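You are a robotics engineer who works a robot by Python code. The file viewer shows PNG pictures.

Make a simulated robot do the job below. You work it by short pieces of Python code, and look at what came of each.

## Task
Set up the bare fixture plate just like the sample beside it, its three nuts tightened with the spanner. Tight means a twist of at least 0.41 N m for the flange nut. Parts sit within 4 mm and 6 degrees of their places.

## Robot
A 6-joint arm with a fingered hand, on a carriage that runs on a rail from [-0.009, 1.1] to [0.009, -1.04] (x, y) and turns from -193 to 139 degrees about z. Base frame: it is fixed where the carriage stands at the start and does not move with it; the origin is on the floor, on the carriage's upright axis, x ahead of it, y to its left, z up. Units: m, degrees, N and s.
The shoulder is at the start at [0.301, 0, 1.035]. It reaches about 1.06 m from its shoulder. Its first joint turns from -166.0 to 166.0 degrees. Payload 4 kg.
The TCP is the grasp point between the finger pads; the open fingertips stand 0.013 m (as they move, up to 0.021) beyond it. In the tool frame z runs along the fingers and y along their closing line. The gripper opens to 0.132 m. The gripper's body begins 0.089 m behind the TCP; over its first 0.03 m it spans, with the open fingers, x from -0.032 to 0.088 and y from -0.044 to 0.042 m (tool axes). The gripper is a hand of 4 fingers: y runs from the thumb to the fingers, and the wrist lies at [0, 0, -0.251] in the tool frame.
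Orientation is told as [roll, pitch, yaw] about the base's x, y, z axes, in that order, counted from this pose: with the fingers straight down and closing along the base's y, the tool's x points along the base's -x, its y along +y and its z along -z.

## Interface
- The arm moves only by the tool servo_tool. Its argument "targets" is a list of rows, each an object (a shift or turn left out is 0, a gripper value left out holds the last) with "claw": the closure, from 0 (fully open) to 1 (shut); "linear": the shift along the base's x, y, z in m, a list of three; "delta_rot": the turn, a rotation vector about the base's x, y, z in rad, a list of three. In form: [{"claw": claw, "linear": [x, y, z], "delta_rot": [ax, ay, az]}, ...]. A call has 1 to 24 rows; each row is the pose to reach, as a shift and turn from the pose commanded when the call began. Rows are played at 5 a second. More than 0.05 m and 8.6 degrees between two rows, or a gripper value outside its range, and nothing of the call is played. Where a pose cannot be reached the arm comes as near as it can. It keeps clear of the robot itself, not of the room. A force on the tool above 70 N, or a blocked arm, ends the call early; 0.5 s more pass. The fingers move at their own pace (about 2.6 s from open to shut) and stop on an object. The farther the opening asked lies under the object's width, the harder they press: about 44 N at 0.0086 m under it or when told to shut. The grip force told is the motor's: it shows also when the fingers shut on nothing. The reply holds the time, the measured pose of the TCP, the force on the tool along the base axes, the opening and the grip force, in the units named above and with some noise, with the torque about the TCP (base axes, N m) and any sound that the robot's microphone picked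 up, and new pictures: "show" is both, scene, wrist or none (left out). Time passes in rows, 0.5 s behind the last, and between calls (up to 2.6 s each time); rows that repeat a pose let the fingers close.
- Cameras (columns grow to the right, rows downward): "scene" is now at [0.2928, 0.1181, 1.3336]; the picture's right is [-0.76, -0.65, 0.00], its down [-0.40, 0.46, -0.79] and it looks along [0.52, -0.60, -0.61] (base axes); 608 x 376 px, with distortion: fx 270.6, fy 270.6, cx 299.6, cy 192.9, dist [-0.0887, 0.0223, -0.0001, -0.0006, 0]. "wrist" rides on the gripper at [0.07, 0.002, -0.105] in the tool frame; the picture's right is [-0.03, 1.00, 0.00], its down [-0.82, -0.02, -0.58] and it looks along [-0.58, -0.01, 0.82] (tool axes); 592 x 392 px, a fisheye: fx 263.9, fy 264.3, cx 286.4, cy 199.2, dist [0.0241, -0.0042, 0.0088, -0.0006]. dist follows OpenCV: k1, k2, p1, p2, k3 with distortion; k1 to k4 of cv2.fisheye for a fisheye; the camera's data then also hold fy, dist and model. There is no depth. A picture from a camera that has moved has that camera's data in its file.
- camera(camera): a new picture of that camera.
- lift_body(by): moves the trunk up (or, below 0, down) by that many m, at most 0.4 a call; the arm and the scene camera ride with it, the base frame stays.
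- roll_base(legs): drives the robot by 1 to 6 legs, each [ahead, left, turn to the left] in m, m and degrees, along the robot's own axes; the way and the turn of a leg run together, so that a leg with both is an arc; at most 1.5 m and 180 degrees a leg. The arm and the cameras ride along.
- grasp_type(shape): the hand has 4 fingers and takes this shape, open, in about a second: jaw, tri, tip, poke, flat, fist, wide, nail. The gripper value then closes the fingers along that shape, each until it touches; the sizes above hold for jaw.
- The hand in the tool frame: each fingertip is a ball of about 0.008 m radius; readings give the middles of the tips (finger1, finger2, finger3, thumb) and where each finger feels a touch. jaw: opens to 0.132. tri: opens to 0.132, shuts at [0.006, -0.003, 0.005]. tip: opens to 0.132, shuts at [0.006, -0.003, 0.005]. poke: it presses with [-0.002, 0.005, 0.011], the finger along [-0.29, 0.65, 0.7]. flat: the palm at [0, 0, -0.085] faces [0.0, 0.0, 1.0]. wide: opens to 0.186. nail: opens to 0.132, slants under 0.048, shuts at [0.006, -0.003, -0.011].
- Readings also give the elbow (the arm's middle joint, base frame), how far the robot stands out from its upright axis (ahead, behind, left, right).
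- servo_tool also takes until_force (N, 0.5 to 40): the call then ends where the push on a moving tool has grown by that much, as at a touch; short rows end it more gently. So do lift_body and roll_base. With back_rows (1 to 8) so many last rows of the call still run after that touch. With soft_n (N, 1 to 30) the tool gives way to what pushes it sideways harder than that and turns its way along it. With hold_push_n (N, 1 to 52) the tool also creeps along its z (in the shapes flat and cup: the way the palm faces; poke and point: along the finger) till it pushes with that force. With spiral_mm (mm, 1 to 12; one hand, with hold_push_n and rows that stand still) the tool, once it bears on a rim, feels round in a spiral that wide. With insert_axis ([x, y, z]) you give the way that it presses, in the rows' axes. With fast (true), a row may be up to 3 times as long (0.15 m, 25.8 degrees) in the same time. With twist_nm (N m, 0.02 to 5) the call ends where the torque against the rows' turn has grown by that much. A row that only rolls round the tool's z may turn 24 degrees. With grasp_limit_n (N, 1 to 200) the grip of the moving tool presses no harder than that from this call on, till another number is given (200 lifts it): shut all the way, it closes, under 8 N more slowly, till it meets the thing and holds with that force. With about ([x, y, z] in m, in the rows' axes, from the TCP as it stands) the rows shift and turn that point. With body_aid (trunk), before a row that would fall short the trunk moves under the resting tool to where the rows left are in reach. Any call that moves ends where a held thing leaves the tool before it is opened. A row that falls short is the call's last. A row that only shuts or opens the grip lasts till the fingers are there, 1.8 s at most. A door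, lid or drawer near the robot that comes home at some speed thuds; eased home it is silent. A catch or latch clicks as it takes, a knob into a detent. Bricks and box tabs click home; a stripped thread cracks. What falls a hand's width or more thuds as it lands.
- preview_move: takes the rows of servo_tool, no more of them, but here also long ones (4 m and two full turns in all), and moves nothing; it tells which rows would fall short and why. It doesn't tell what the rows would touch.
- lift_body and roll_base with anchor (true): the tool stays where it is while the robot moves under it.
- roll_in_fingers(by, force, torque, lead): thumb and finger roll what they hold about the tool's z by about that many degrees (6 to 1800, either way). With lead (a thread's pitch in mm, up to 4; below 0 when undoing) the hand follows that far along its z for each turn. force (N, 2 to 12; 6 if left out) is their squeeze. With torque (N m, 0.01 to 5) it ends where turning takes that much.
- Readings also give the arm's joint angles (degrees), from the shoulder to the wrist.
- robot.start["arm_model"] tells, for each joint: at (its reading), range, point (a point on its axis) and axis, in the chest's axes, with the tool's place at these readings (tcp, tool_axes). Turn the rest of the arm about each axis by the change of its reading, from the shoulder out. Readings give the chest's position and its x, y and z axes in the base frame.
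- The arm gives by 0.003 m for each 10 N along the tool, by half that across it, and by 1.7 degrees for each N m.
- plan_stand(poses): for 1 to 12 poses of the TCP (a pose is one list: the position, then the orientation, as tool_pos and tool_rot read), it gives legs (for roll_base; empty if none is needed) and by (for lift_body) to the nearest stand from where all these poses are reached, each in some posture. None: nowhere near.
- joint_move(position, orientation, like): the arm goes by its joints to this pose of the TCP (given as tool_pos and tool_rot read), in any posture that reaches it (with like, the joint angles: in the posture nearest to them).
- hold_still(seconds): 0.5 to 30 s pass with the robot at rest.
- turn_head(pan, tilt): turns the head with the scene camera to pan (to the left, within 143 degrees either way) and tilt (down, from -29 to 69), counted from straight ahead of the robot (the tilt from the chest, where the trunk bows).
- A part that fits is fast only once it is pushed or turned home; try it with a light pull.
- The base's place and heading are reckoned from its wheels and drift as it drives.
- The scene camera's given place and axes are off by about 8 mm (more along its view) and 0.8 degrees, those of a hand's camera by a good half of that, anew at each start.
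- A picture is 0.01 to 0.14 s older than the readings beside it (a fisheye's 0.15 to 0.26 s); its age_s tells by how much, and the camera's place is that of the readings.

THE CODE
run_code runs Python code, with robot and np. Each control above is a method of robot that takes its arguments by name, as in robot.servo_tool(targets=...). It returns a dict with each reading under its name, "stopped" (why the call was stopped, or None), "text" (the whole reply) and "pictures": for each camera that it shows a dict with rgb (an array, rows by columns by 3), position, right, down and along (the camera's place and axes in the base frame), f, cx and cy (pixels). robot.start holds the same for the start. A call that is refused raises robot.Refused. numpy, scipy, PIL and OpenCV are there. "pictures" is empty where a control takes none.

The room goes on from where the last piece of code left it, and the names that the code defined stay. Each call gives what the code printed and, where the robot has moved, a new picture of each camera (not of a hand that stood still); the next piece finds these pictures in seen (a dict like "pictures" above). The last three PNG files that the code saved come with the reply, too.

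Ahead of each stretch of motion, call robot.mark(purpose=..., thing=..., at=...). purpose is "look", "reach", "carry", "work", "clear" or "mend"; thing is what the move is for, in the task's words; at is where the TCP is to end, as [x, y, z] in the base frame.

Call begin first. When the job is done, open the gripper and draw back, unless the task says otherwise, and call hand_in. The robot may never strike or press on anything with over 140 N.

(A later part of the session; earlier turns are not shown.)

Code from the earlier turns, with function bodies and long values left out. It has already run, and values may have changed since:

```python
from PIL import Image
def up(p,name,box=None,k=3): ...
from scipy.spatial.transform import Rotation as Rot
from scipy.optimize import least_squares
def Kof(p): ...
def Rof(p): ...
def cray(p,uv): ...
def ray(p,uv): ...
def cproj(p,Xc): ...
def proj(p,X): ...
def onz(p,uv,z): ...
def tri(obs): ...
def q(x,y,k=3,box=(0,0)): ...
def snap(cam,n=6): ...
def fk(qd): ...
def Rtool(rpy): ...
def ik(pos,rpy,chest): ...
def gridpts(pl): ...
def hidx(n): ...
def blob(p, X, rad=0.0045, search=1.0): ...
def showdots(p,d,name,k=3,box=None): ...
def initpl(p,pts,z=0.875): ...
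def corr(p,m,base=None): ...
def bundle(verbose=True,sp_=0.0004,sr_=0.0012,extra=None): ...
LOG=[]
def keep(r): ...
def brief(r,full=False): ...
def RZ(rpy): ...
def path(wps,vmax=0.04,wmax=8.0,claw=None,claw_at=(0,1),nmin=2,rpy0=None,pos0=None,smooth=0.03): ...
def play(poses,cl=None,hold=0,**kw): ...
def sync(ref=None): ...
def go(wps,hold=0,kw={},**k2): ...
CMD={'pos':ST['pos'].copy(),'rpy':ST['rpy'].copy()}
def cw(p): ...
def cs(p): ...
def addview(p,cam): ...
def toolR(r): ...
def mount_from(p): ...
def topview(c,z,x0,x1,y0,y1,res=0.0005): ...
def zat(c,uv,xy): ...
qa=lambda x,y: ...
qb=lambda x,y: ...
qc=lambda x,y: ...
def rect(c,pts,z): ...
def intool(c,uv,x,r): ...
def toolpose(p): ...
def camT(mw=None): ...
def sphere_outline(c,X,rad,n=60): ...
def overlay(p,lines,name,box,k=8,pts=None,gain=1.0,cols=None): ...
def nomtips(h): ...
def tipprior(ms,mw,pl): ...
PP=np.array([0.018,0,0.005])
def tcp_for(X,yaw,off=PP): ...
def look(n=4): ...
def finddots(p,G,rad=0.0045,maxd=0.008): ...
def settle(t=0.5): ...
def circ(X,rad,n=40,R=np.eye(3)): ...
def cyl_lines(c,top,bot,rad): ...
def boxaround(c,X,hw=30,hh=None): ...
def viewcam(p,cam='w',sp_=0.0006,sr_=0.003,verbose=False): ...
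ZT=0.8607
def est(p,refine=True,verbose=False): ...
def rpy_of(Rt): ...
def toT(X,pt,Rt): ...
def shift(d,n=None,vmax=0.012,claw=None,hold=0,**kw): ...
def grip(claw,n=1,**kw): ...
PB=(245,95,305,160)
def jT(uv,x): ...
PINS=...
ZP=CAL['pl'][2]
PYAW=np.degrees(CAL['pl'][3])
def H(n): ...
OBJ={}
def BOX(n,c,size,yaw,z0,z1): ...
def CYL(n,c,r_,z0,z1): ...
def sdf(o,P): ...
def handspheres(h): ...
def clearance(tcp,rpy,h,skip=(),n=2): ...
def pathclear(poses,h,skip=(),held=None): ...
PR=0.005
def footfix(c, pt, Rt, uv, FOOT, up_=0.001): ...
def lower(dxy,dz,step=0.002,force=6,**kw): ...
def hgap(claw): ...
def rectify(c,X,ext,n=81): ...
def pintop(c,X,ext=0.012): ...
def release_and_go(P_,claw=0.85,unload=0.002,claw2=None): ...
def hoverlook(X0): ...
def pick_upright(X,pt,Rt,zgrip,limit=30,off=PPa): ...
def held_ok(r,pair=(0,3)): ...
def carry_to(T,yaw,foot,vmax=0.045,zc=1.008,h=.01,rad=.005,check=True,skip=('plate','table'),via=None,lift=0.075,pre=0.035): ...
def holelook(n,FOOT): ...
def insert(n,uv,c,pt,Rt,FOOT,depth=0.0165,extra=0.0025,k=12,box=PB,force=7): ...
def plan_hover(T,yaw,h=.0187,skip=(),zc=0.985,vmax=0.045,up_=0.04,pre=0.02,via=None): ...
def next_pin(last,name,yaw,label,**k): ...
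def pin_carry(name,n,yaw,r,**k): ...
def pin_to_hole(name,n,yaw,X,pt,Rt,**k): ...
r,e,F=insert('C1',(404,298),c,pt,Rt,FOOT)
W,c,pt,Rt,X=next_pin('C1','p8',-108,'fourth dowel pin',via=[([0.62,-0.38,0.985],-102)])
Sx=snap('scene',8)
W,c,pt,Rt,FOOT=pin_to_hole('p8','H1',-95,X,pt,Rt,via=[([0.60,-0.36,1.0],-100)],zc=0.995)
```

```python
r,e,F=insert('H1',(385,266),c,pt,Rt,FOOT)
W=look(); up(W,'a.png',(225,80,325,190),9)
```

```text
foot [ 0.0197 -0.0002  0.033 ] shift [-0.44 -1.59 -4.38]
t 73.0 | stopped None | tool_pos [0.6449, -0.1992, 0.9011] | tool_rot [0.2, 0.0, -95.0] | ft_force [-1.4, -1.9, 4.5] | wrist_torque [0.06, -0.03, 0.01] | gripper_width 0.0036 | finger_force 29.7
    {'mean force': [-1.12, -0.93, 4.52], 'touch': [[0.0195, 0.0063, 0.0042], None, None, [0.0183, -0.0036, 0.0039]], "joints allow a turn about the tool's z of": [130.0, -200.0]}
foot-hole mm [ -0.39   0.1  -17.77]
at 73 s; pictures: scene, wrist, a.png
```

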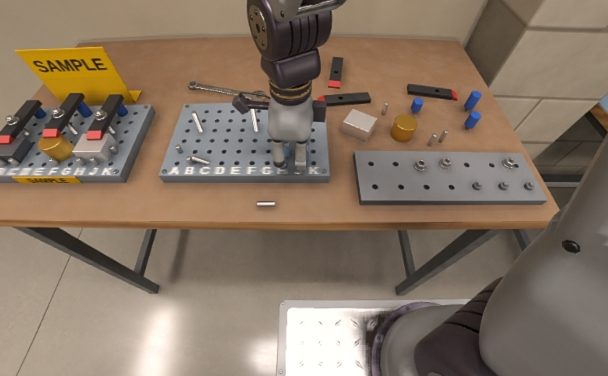

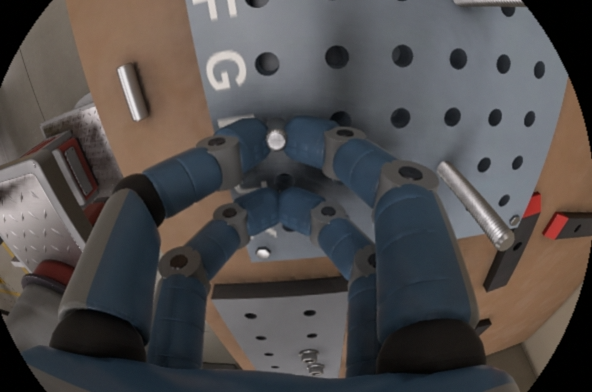

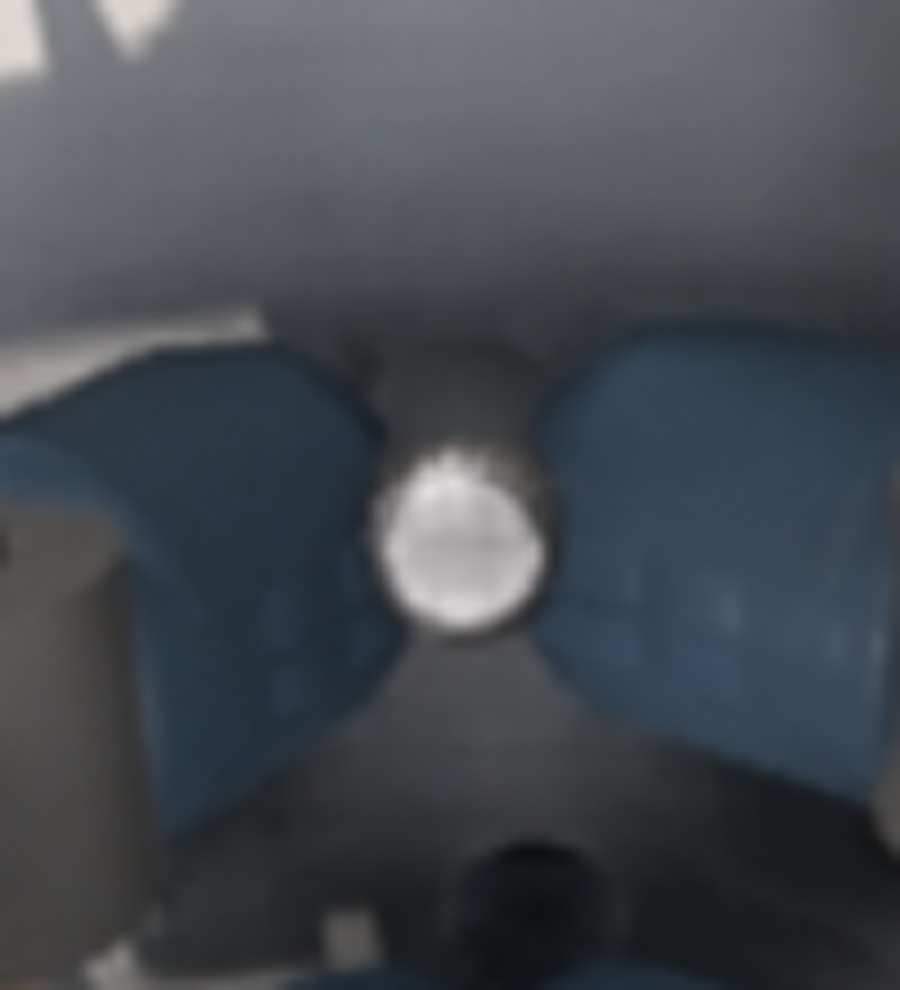

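```python
def release(claw=0.83,unload=0.002,thing='dowel pin'):
    robot.mark(purpose='clear',thing=thing,at=list(CMD['pos']+[0,0,unload]))
    b=np.r_[CMD['pos']+[0,0,unload],CMD['rpy']]
    r=play(np.array([b,b]),[None,claw]); 
    for i in range(3):
        if r.get('touch') is None and r['finger_force']<1.5: break
        print('still touching',r['gripper_width'],r['finger_force'],r.get('touch')); r=settle()
    print('released t',r['t'],r['gripper_width'],r['finger_force'],r.get('touch'),r['fingertips']); return r
t0=r['t']; r=release(); CYL('pinH1',H('H1'),.005,ZP,ZP+.018)
assert r.get('touch') is None
T=tcp_for(H('C1')+[0.004,0.008,0.045],-100)
robot.mark(purpose='mend',thing='dowel pin lying at C1',at=list(T))
P_,cl=path([(CMD['pos']+[0,0,0.036],None),(T+[0,-0.03,0.008],-99),(T,-100)],vmax=0.035,smooth=0.015); print(len(P_),pathclear(P_,.0187,('plate','table','pinH1')))
r=play(P_); r=settle(); brief(r)
WA=look(6); cA,pt,Rt=est(WA,verbose=True); SA=snap('scene',6)
up(WA,'a.png',(220,50,340,170),9); up(SA,'b.png',(160,115,300,190),10)
```

```text
released t 74.6 0.0218 0.0 None [[0.0182, 0.0198, 0.006], [-0.0174, 0.0191, 0.005], [-0.0176, -0.0188, 0.0052], [0.0174, -0.0188, 0.006]]
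8 [(19.7, 'pX'), (20.0, 'pX'), (20.4, 'pX')]
t 77.1 | stopped None | tool_pos [0.6463, -0.0394, 0.9352] | tool_rot [0.0, -0.2, -100.0] | ft_force [-0.3, -0.1, -0.9] | wrist_torque [0.01, -0.02, -0.03] | gripper_width 0.0222 | finger_force 0.1
    {'mean force': [0.15, 0.02, -0.36]}
viewcam n 12 e [-0.13  0.7   0.99 -0.81 -0.35 -0.18] rms 0.077
at 77 s; pictures: scene, wrist, a.png, b.png
```

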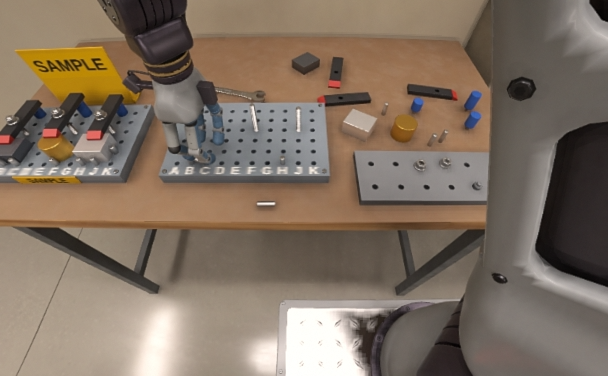

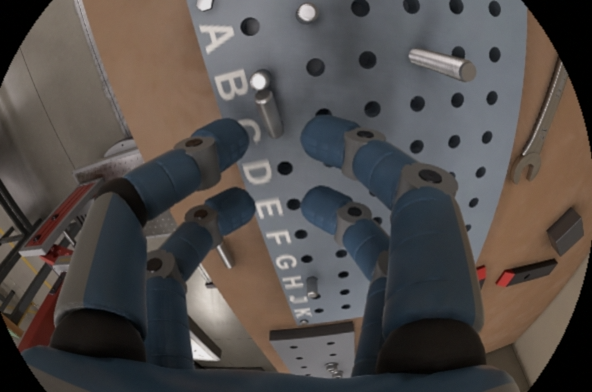

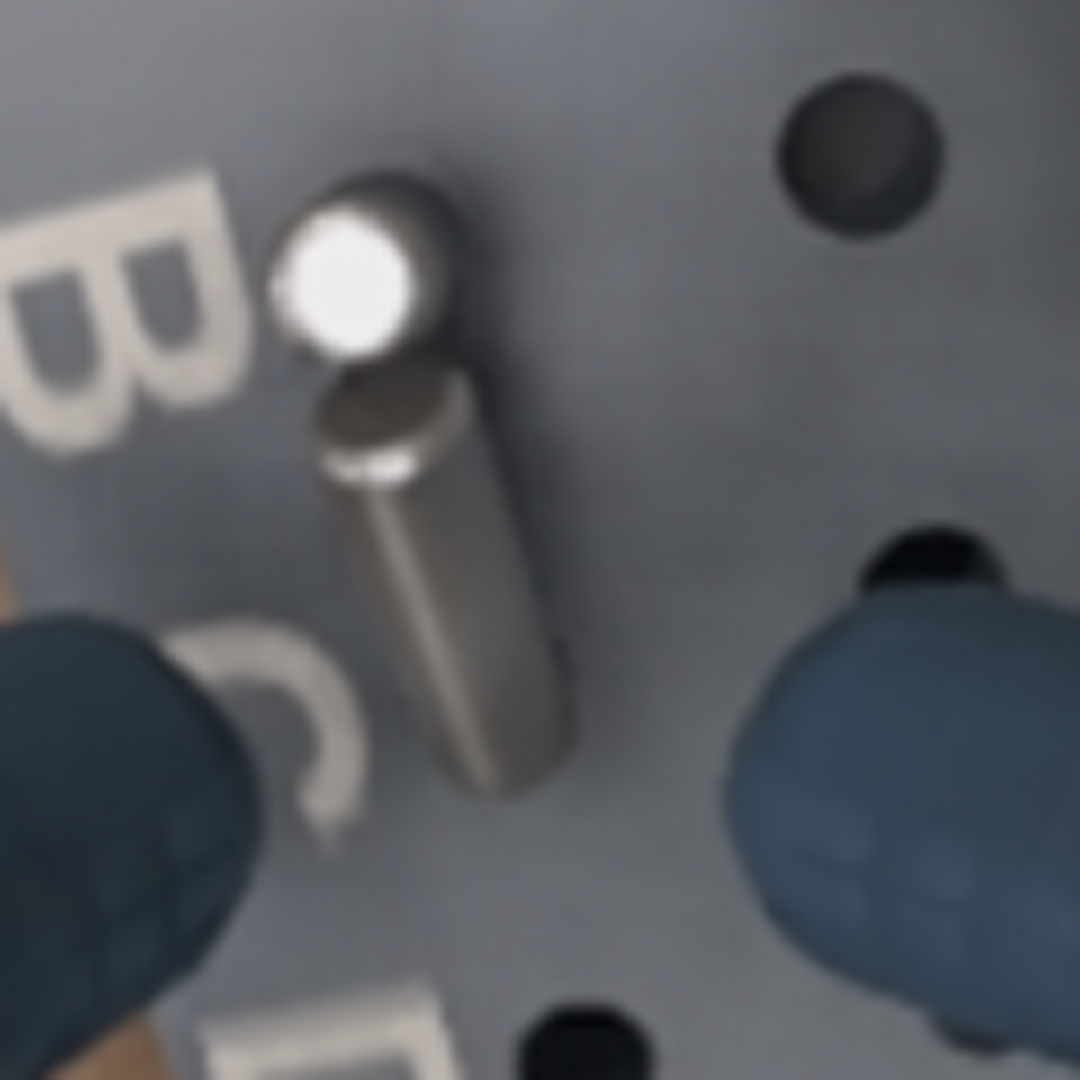

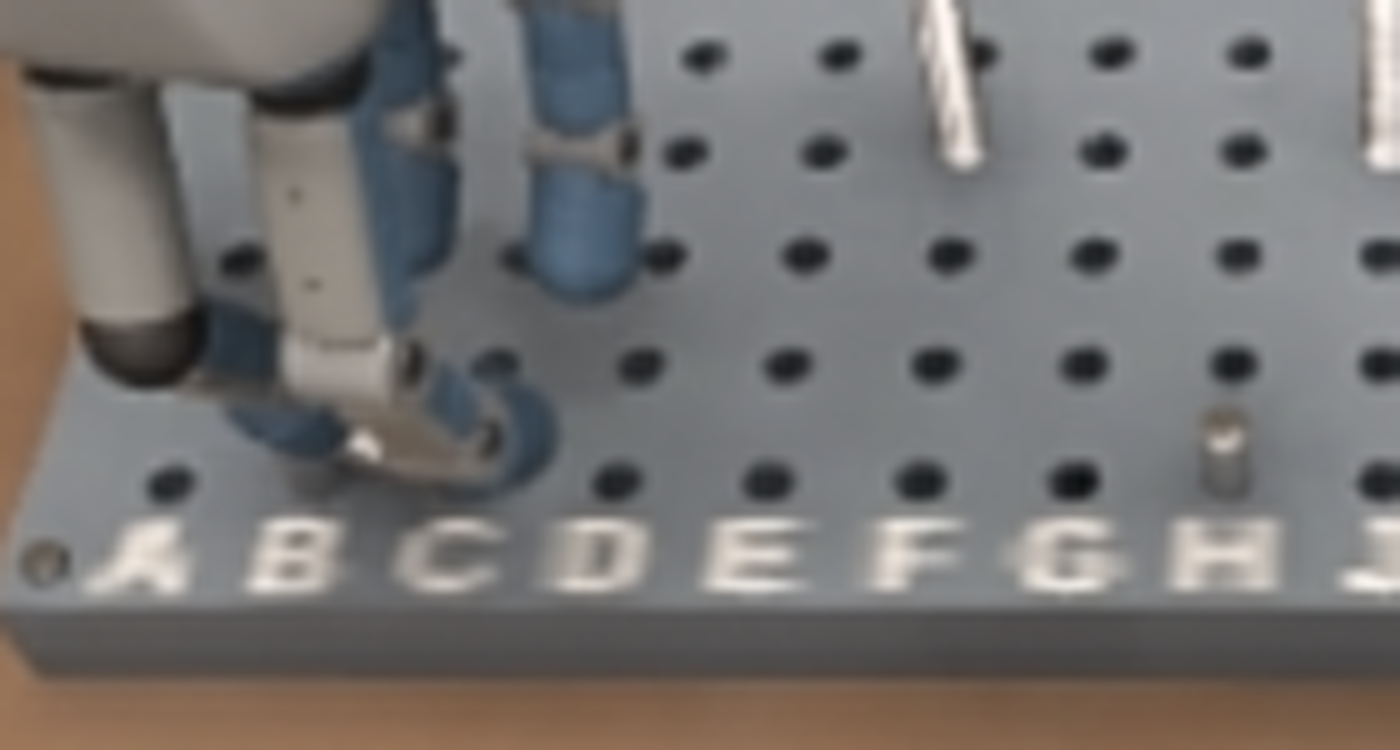

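```python
cX,_=viewcam(Sx,'s',verbose=True); bA=(220,50,340,170); bX=(160,125,250,185)
top,e=tri([(cA,q(386,402,9,bA)),(cX,q(516,524,16,bX))]); print(top-H('C1'),e)
def axis_res(c,uv,A,a,rad):
    d=ray(c,uv); n=np.cross(d,a); n/=np.linalg.norm(n,axis=1)[:,None]; return np.abs((A-c['position'])@n.T)-rad
def f(x):
    A=x[:3]; a=np.array([np.sin(x[4])*np.cos(x[3]),np.cos(x[4])*np.cos(x[3]),np.sin(x[3])]); B=A-a*0.034
    res=[(proj(cA,A)[0]-q(386,402,9,bA))/0.3,(proj(cX,A)[0]-q(516,524,16,bX))/0.5]
    res.append(axis_res(cA,[q(*u,9,bA) for u in[(330,495),(385,640),(432,750),(478,400),(520,535),(565,675)]],A,a,.005)/0.0002)
    res.append(axis_res(cX,[q(*u,16,bX) for u in[(580,503),(680,537),(770,568),(590,585),(680,618)]],A,a,.005)/0.0007)
    res.append([(B[2]-ZP-0.001)/0.0012]); res.append((B-H('C1'))[:2]/0.002)
    return np.concatenate(res)
o=least_squares(f,np.r_[top,0.6,0]); x=o.x; aX=np.array([np.sin(x[4])*np.cos(x[3]),np.cos(x[4])*np.cos(x[3]),np.sin(x[3])]); AX=x[:3]
print(AX-H('C1'),np.degrees(x[3:]),AX-aX*.034-H('C1'),np.round(o.fun,1))
a=overlay(WA,cyl_lines(cA,AX-aX*.0012,AX-aX*.033,.005)+[proj(cA,circ(H('C1'),.0051))]+cyl_lines(cA,H('B1')+[0,0,.016],H('B1'),.005),None,(240,60,300,145),11,gain=1.5)
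b=overlay(Sx,cyl_lines(cX,AX-aX*.0012,AX-aX*.033,.005),None,(178,135,222,178),22)
Image.fromarray(np.hstack([a[:930],b[:930]])).save('a.png')
```

```text
viewcam n 49 e [ 0.09 -0.16 -0.1  -0.21  0.2   0.37] rms 0.049
[0.     0.0237 0.0169] [array([0.3, 0.2]), array([-0.1,  0.1])]
[0.     0.0241 0.018 ] [32.3622 -0.1265] [ 0.0001 -0.0047 -0.0002] [-0.  -0.  -0.9 -0.6 -0.6  0.5 -0.2 -0.2 -0.2  0.2 -0.6 -0.4 -0.4 -0.9 -0.5 -1.   0.1 -2.3]
at 77 s; pictures: a.png
```

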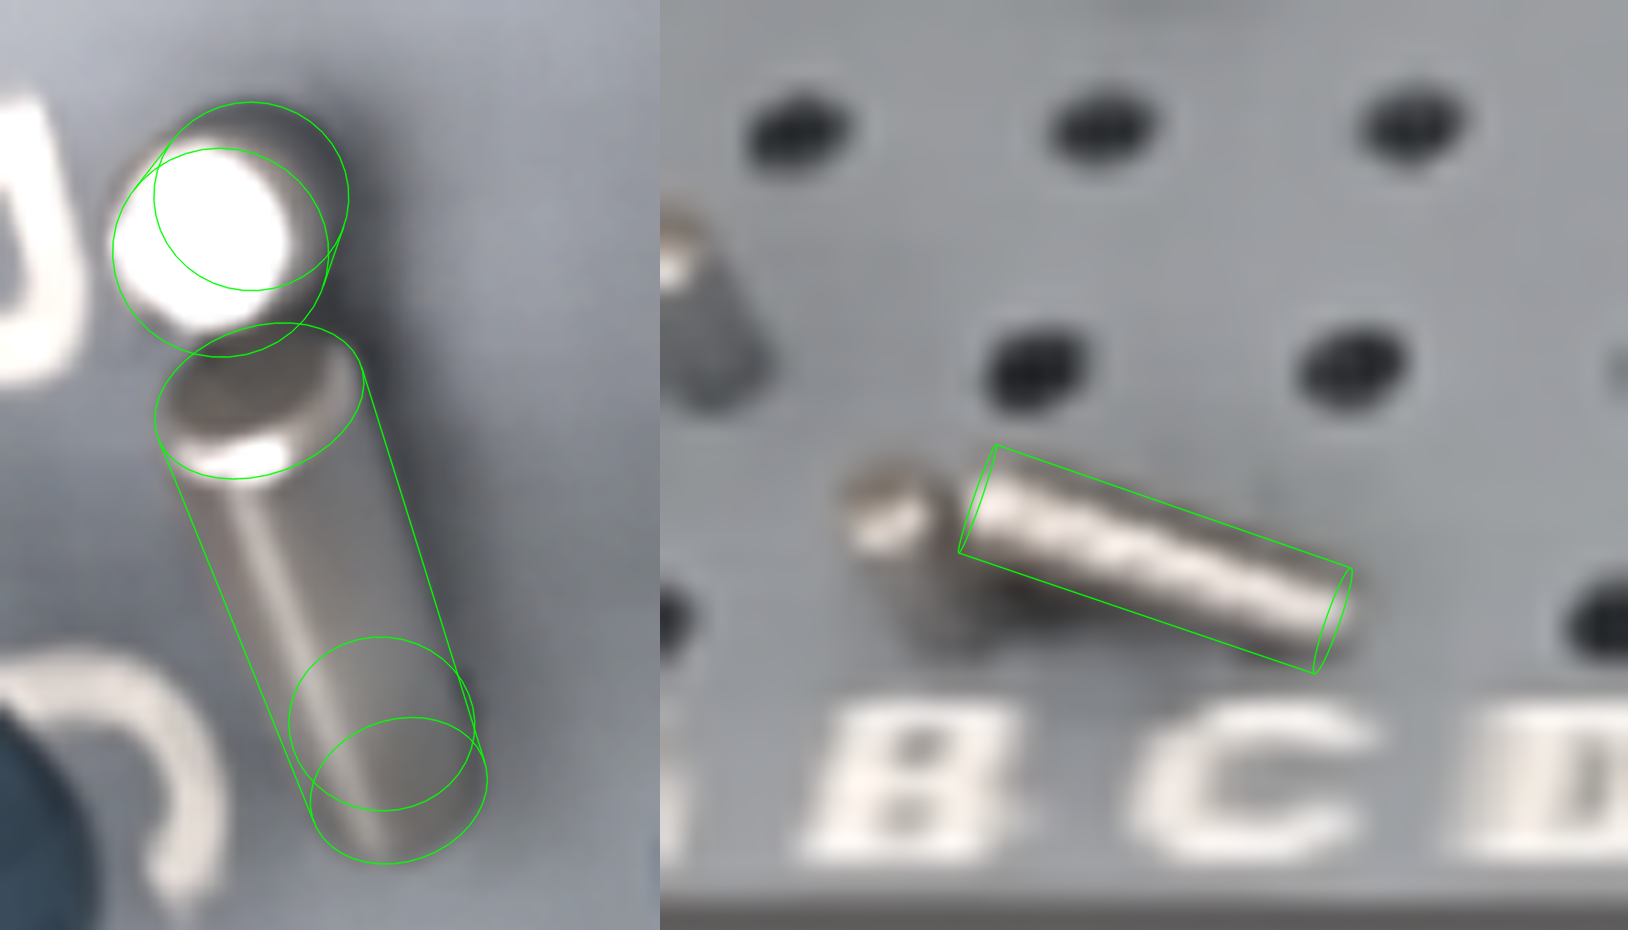

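```python
CH=np.array([0.3032,-0.4001,1.0348])
def ppath(wps,off,**k):
    off=np.array(off); p0=CMD['pos']+Rtool(CMD['rpy'])@off
    P_,cl=path(wps,pos0=p0,**k)
    for P in P_: P[:3]-=Rtool(P[3:])@off
    return P_,cl
def rows_of(P_): return [{'linear':[float(x) for x in P[:3]-CMD['pos']],'delta_rot':[float(x) for x in (RZ(P[3:])*RZ(CMD['rpy']).inv()).as_rotvec()]} for P in P_]
def preview(P_): 
    r=robot.preview_move(targets=rows_of(P_[np.unique(np.linspace(0,len(P_)-1,min(24,len(P_))).round().astype(int))])); print(r['text'][:600])
GX=AX-aX*0.0068; oX=[0,-48,-90+PYAW*0]
BIAS=CMD['pos']-pt; print('bias',BIAS,GX-H('C1'))
print(clearance(tcp_for(GX,oX),oX,.0187,('pX','plate'),4),clearance(tcp_for(GX,oX),oX,.0095,('pX',),4))
P_,cl=ppath([(GX+[0,0,0.028],[0,-44,-91]),(GX+[0,0,0.016],oX)],PP,vmax=0.01,smooth=0.005,wmax=7.5)
print(len(P_),pathclear(P_,.0187,('table',))); preview(P_)
```

```text
bias [-0.0004 -0.001   0.0001] [0.0001 0.0183 0.0143]
[(8.8, 'pinB1'), (11.8, 'sample'), (12.7, 'pinA2'), (30.1, 'table')] [(1.9, 'pinB1'), (6.4, 'plate'), (11.1, 'pinA2'), (11.8, 'sample')]
10 [(3.6, 'pX'), (4.4, 'pX'), (5.2, 'pX')]
every row is in reach
fingertips at the last pose, as now bent (base frame): [[0.664, -0.011, 0.915], [0.664, -0.035, 0.942], [0.626, -0.035, 0.942], [0.626, -0.011, 0.915]]
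at 77 s; pictures: scene, wrist
```

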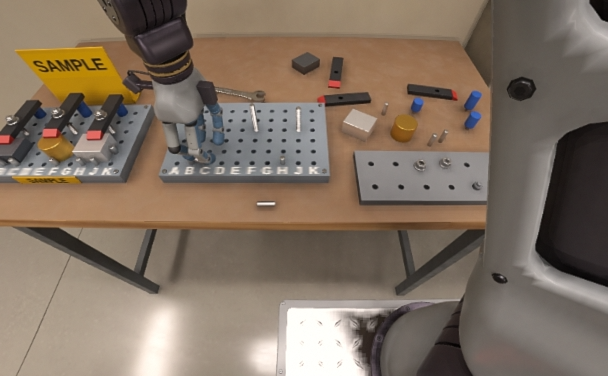

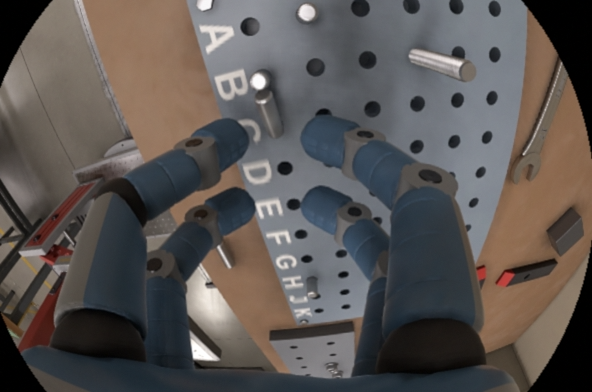

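```python
OBJ.pop('pX',None)
robot.mark(purpose='mend',thing='dowel pin leaning at C1',at=list(tcp_for(GX,oX)))
r=play(P_); r=settle(); brief(r)
WB=look(6); cB,pt,Rt=est(WB,verbose=True); print('P-GX',np.round((pt+Rt@PP-GX)*1000,2),rpy_of(Rt))
cB0,pt0,Rt0=est(WB,refine=False); print('unrefined',np.round((pt0+Rt0@PP-GX)*1000,2))
overlay(WB,cyl_lines(cB,AX-aX*.0012,AX-aX*.033,.005)+cyl_lines(cB,H('B1')+[0,0,.016],H('B1'),.005),'a.png',(225,60,335,170),9,gain=1.5)
```

```text
t 80.0 | stopped None | tool_pos [0.6447, -0.0185, 0.9328] | tool_rot [-0.2, -47.9, -90.0] | ft_force [0.4, -0.6, -1.0] | wrist_torque [0.0, 0.06, -0.04] | gripper_width 0.0222 | finger_force 0.1
    {'mean force': [-0.21, 0.19, 0.15]}
viewcam n 9 e [-0.63 -2.24  0.35 -1.95  2.03  0.42] rms 0.091
P-GX [ 0.83 -0.28 15.33] [ -0.0789 -48.0788 -89.7433]
unrefined [ 1.19 -0.11 17.39]
at 80 s; pictures: scene, wrist, a.png
```

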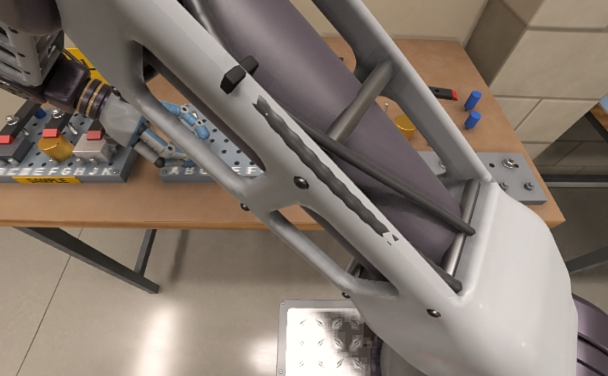

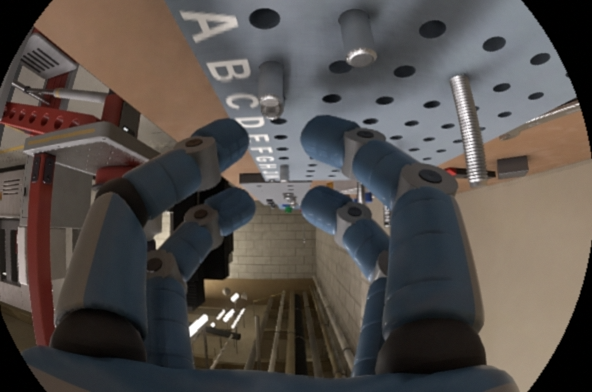

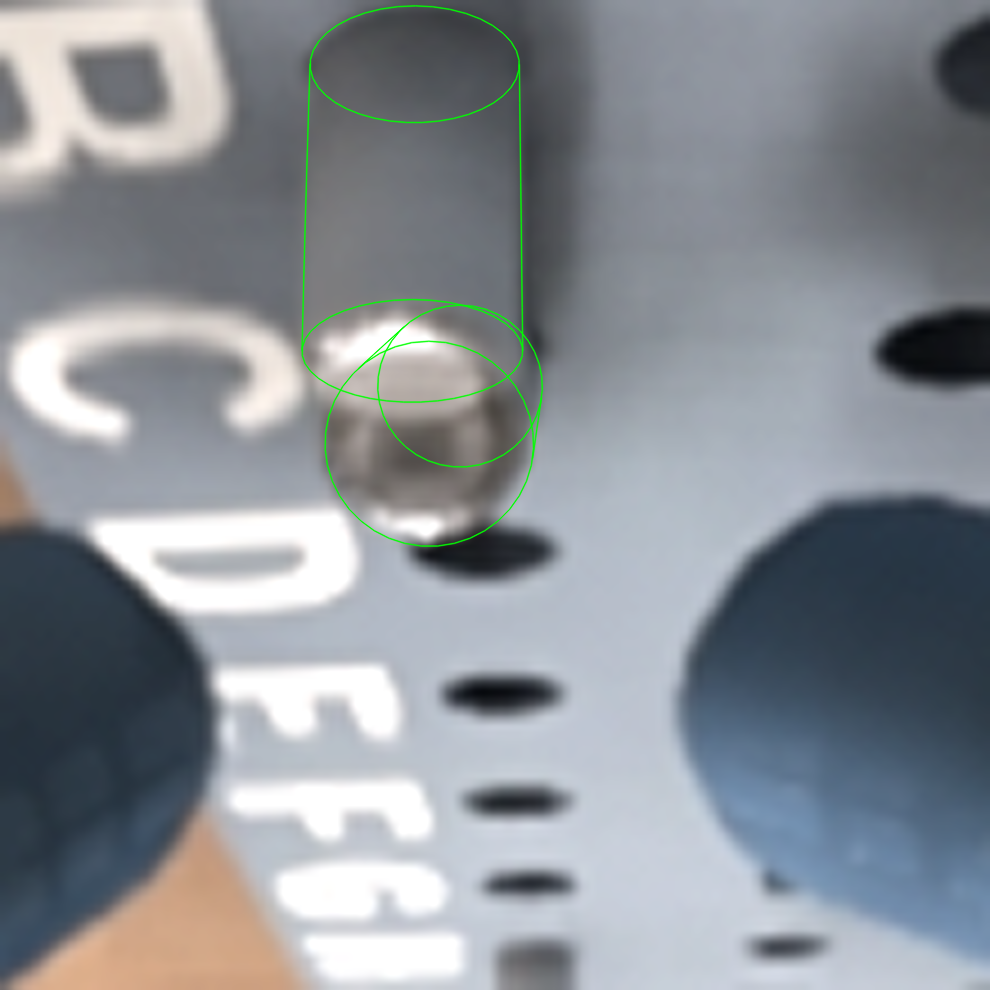

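```python
CT=camT(); camT_old=camT
def camT(mw=None): return CT if mw is None else camT_old(mw)
dlt=GX+[-0.0002,0,-0.0002]-(pt+Rt@PP); print(dlt)
P_,cl=path([(CMD['pos']+[dlt[0],dlt[1],-0.003],None),(CMD['pos']+dlt,None)],vmax=0.007,smooth=0.002)
r=play(P_,None,1); r=settle(); brief(r)
WC=look(6); cC,pt,Rt=est(WC,verbose=True); print('P-GX',np.round((pt+Rt@PP-GX)*1000,2),rpy_of(Rt))
overlay(WC,cyl_lines(cC,AX-aX*.0012,AX-aX*.033,.005)+cyl_lines(cC,H('B1')+[0,0,.016],H('B1'),.005)+[sphere_outline(CT,X,.008) for X in nomtips(.019)[[0,3]]],'a.png',(215,80,335,180),9,gain=1.5)
```

```text
[-0.001   0.0003 -0.0155]
t 81.8 | stopped None | tool_pos [0.6446, -0.0193, 0.9166] | tool_rot [-0.1, -47.9, -89.9] | ft_force [-0.5, 0.9, -0.4] | wrist_torque [-0.03, 0.05, -0.01] | gripper_width 0.0222 | finger_force 0.0
    {'mean force': [0.19, -0.1, -0.08]}
viewcam n 4 e [ -6.37   2.5    0.    13.5   27.88 -12.82] rms 0.596
P-GX [-2.8  -0.04  3.08] [ -1.0336 -47.2383 -87.4918]
at 82 s; pictures: scene, wrist, a.png
```

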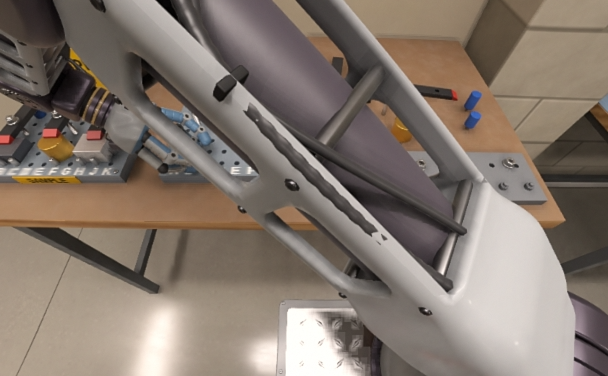

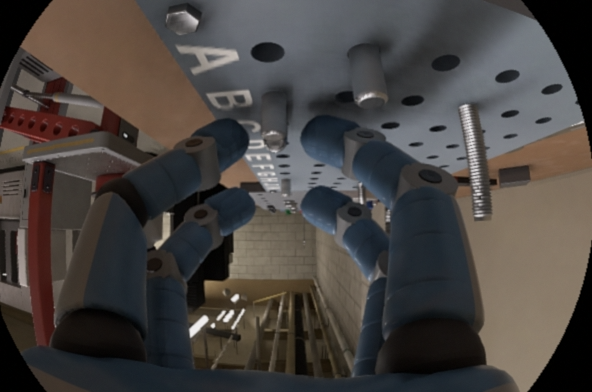

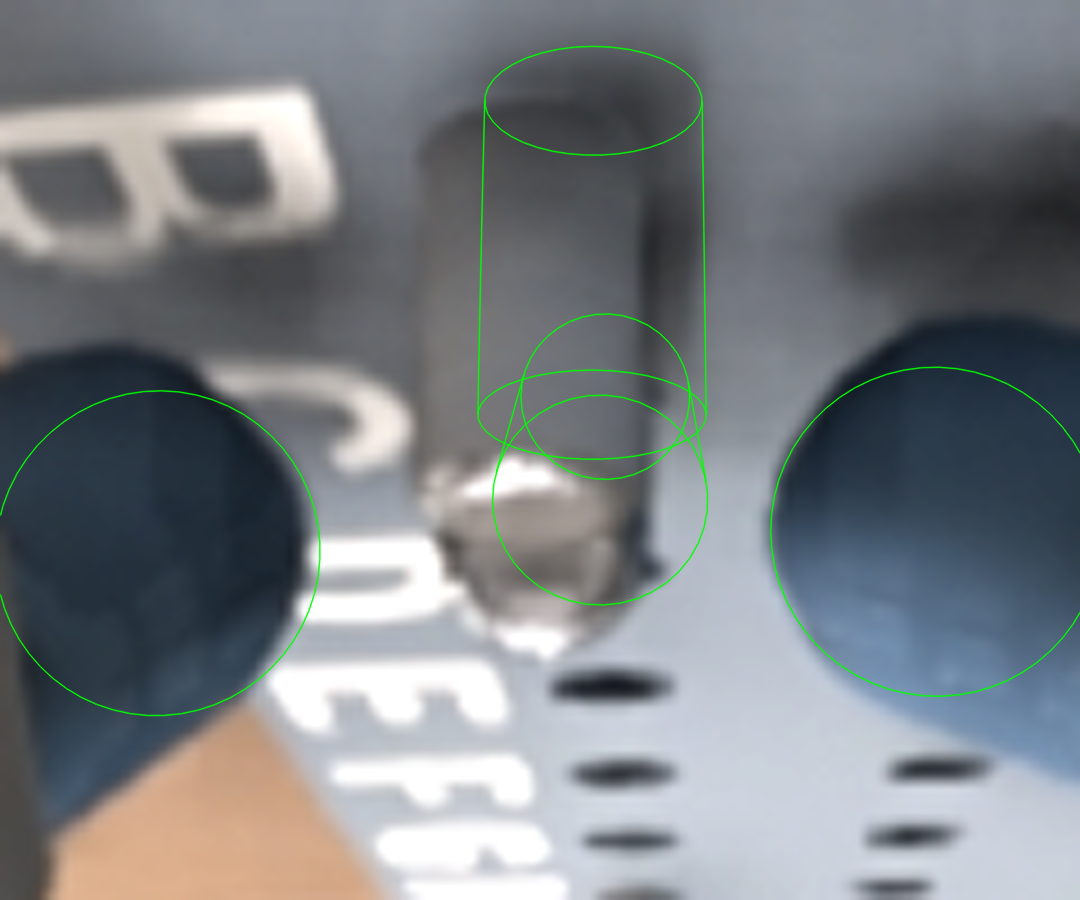

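```python
r=grip(1.0,n=2,grasp_limit_n=24)
if not held_ok(r): r=settle()
brief(r,1)
WD=look(6); up(WD,'a.png',(215,80,335,180),9)
```

```text
t 83.3 | stopped None | tool_pos [0.6446, -0.0195, 0.9165] | tool_rot [-0.1, -48.0, -89.8] | ft_force [-0.7, -0.3, 0.3] | wrist_torque [-0.01, 0.03, -0.01] | gripper_width 0.0019 | finger_force 24.1
    {'mean force': [0.04, -0.08, 0.06], 'touch': [[0.0184, 0.0074, 0.0049], None, None, [0.0175, -0.0024, 0.0052]], "joints allow a turn about the tool's z of": [100.0, -230.0]}
    tips [[0.0182, 0.0121, 0.0053], [-0.0185, 0.0048, 0.0038], [-0.0181, -0.0056, 0.0039], [0.0179, -0.0081, 0.0048]] q [-59.2, 48.3, 0.0, 80.1, -22.5, 94.8, 66.0]
at 83 s; pictures: scene, wrist, a.png
```

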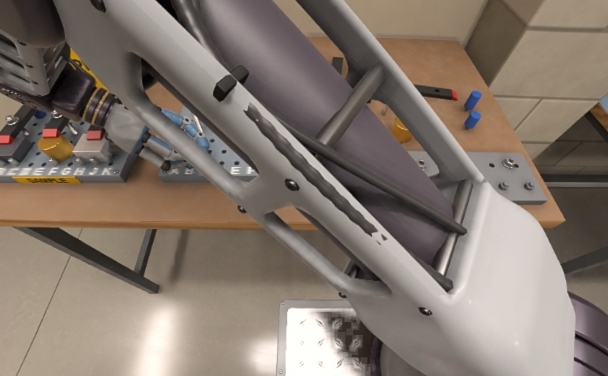

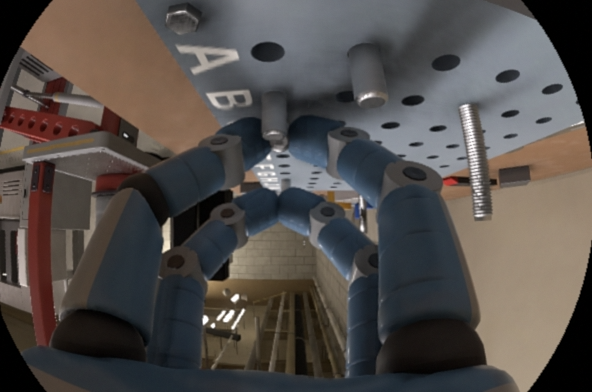

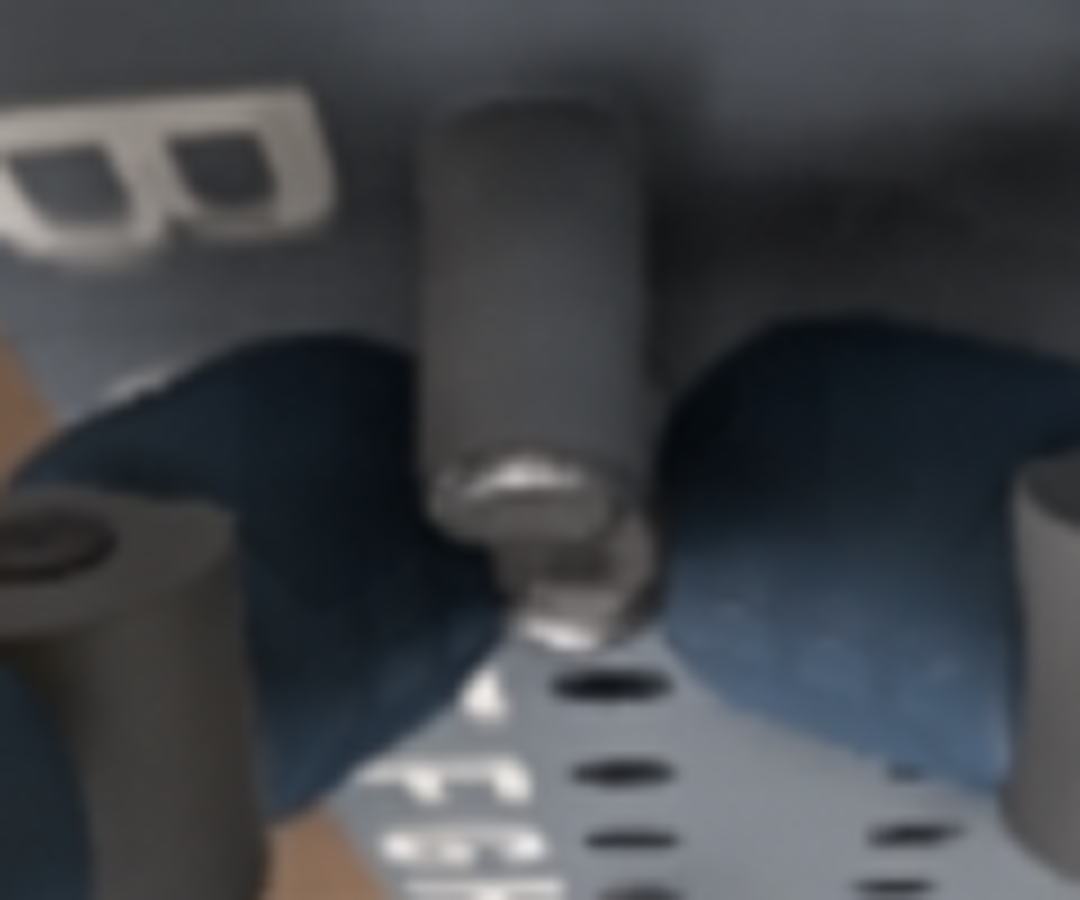

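```python
Rt=Rtool(oX); dn=Rt.T@(-aX); print(dn)
FOOT=PP+[0,0.0005,0]+dn*0.0272; print(FOOT)
oU=[0,np.degrees(np.arctan2(-dn[0],dn[2])),-90]; print(oU,Rtool(oU)@dn)
f0=CMD['pos']+Rtool(CMD['rpy'])@FOOT
P_,cl=ppath([(f0+[0,-0.001,0.009],oX),(H('C1')+[0,0,0.009],[0,-20,-90]),(H('C1')+[0,0,0.005],oU)],FOOT,vmax=0.005,smooth=0.003,wmax=7)
print(len(P_),pathclear(P_,.0095,('table',)))
robot.mark(purpose='mend',thing='dowel pin back into hole C1',at=list(P_[-1][:3]))
r=play(P_); r=settle(); brief(r)
WE=look(6); cE,pt,Rt=est(WE,verbose=True); F=pt+Rt@FOOT; print('foot-hole',np.round((F-H('C1'))*1000,2),rpy_of(Rt)); SE=snap('scene',6)
L=cyl_lines(cE,F-Rt@dn*0.0325,F-Rt@dn*.001,PR)+[proj(cE,circ(H('C1'),.0051))]
a=overlay(WE,L,None,PB,12,gain=1.6,cols=[(0,255,0)]*4+[(255,0,0)]); b=overlay(WE,[],None,PB,12,gain=1.6); Image.fromarray(np.hstack([a,b])).save('a.png')
cS_,_=viewcam(SE,'s'); overlay(SE,cyl_lines(cS_,F-Rt@dn*0.0325,F-Rt@dn*.001,PR),'b.png',(170,120,240,180),14)
```

```text
[-0.1674  0.0019  0.9859]
[0.0134 0.0006 0.0318]
[0, np.float64(9.637725329576798), -90] [ 0.0019  0.     -1.    ]
12 [(1.4, 'pinB1'), (1.5, 'pinB1'), (1.6, 'pinB1')]
t 87.4 | stopped None | tool_pos [0.645, -0.0476, 0.9193] | tool_rot [-0.1, 9.5, -89.9] | ft_force [-0.8, 0.3, -1.0] | wrist_torque [0.0, 0.0, -0.02] | gripper_width 0.0023 | finger_force 23.9
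    {'mean force': [0.01, 0.18, -0.33], 'touch': [[0.0182, 0.0069, 0.0047], None, None, [0.0188, -0.0034, 0.0051]]}
viewcam n 16 e [-0.66  0.13  0.21 -0.75  1.39 -0.55] rms 0.064
foot-hole [-0.14  0.39  4.34] [  0.043    9.4692 -89.7224]
at 87 s; pictures: scene, wrist, a.png, b.png
```

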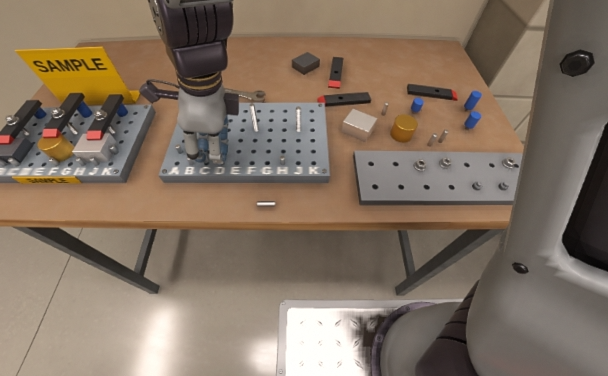

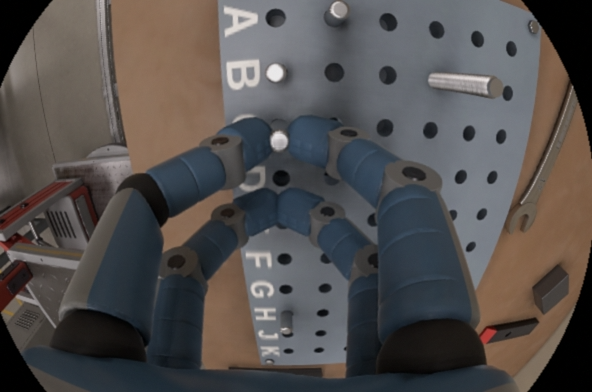

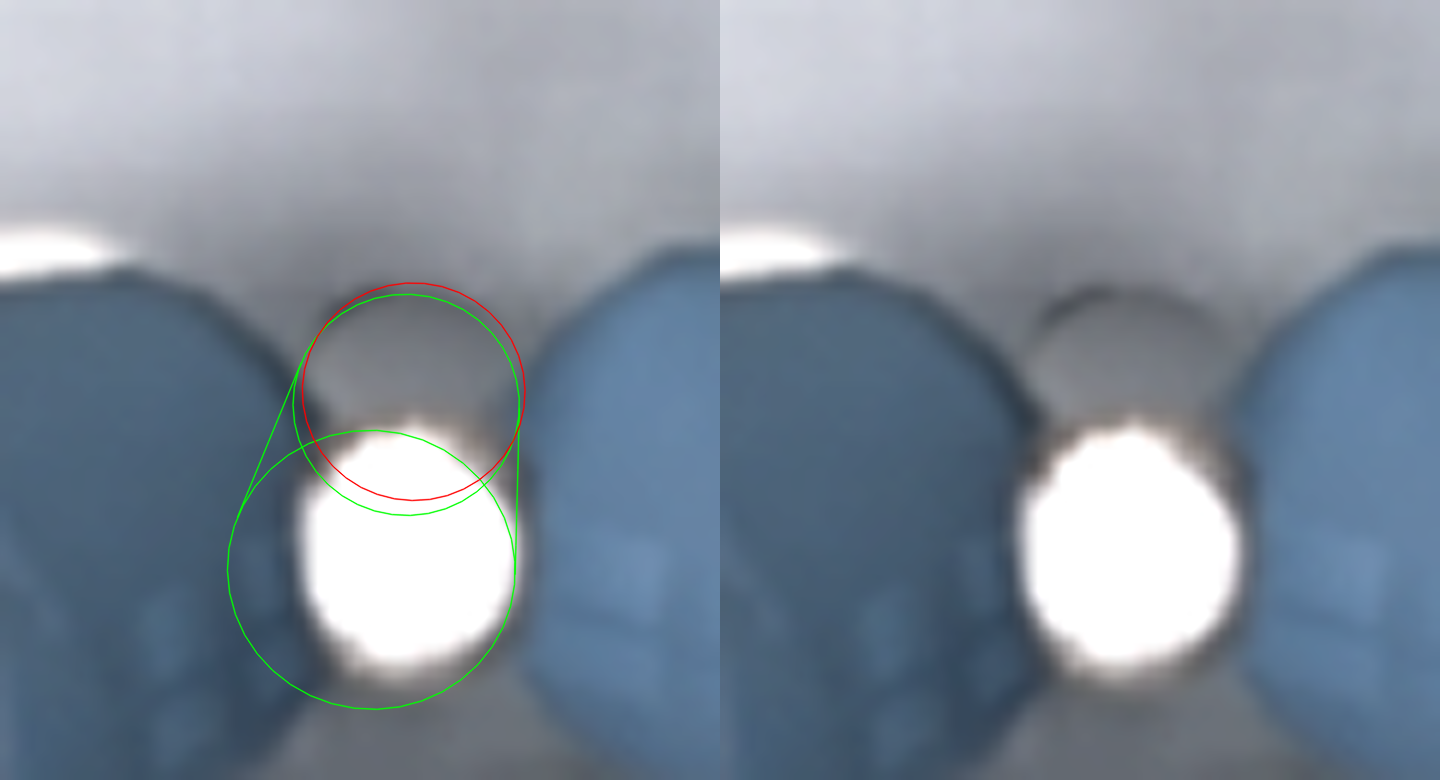

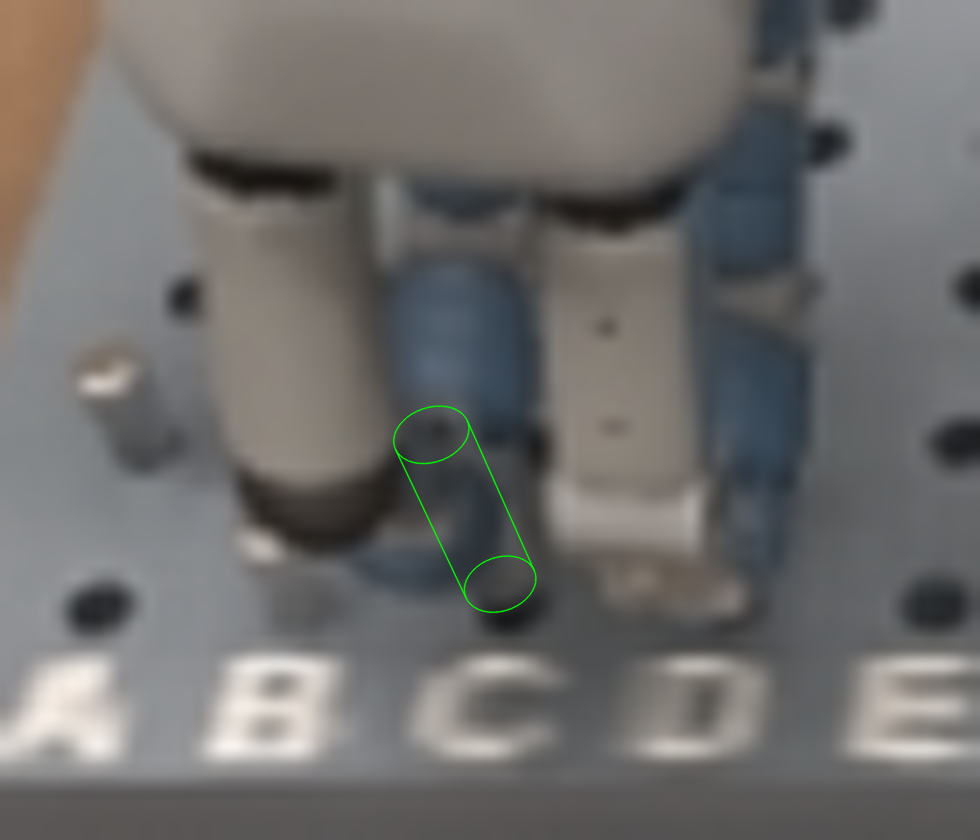

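```python
def pin_in_hand(c,pt,Rt,FOOT,dn,uvf,uvt):
    F=pt+Rt@FOOT; a=Rt@dn
    Xf=onz(c,uvf,(F-a*.001)[2])[0]; Xt=onz(c,uvt,(F-a*.0325)[2])[0]; a2=(Xf-Xt)/np.linalg.norm(Xf-Xt)
    return toT(Xf+a2*.001,pt,Rt),Rt.T@a2
FOOT,dn2=pin_in_hand(cE,pt,Rt,FOOT,dn,q(415,403,12,PB),q(410,553,12,PB)); print(FOOT,dn2,Rt@dn2)
def align_rot(a,b=(0,0,-1)):
    v=np.cross(a,b); return Rot.from_rotvec(v/max(np.linalg.norm(v),1e-9)*np.arcsin(np.linalg.norm(v)))
def near(o,ref): o=np.array(o); o[2]+=360*np.round((ref[2]-o[2])/360); return o
oN=near((align_rot(Rt@dn2)*RZ(CMD['rpy'])).as_euler('xyz',degrees=True),CMD['rpy']); print(oN)
f0=CMD['pos']+Rtool(CMD['rpy'])@FOOT; dlt=H('C1')-(pt+Rt@FOOT); print(dlt)
zs=[.003,.0025,.0005,-.0015,-.004,-.007,-.010,-.012,-.013,-.013]
P_=np.array([np.r_[f0+dlt+[0,0,z]-Rtool(oN)@FOOT,oN] for z in zs])
r=play(P_,None,0,until_force=5); brief(r,1)
W=look(); c,pt,Rt=est(W,verbose=True); print('foot-hole',np.round((pt+Rt@FOOT-H('C1'))*1000,2)); up(W,'a.png',(225,80,325,190),9)
```

```text
[0.0135 0.0009 0.0318] [-0.1835 -0.0289  0.9826] [-0.0281 -0.0194 -0.9994]
[  1.639   10.7475 -89.7099]
[-0.0003 -0.0005 -0.0043]
t 89.6 | stopped None | tool_pos [0.6432, -0.0491, 0.9017] | tool_rot [1.6, 10.5, -89.6] | ft_force [0.0, -0.2, 0.9] | wrist_torque [0.0, 0.0, -0.01] | gripper_width 0.0024 | finger_force 24.6
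    {'touch': [[0.0171, 0.0069, 0.0046], None, None, [0.0183, -0.0034, 0.0048]], "joints allow a turn about the tool's z of": [140.0, -200.0]}
    tips [[0.0182, 0.0121, 0.0053], [-0.0184, 0.0056, 0.0032], [-0.018, -0.0036, 0.0035], [0.0177, -0.0071, 0.0047]] q [-42.8, 20.6, 0.0, 120.8, 13.1, 31.0, 31.5]
viewcam n 15 e [ 0.17 -1.01 -0.47  0.18 -0.16  0.83] rms 0.065
foot-hole [ -0.44   0.13 -12.53]
at 90 s; pictures: scene, wrist, a.png
```

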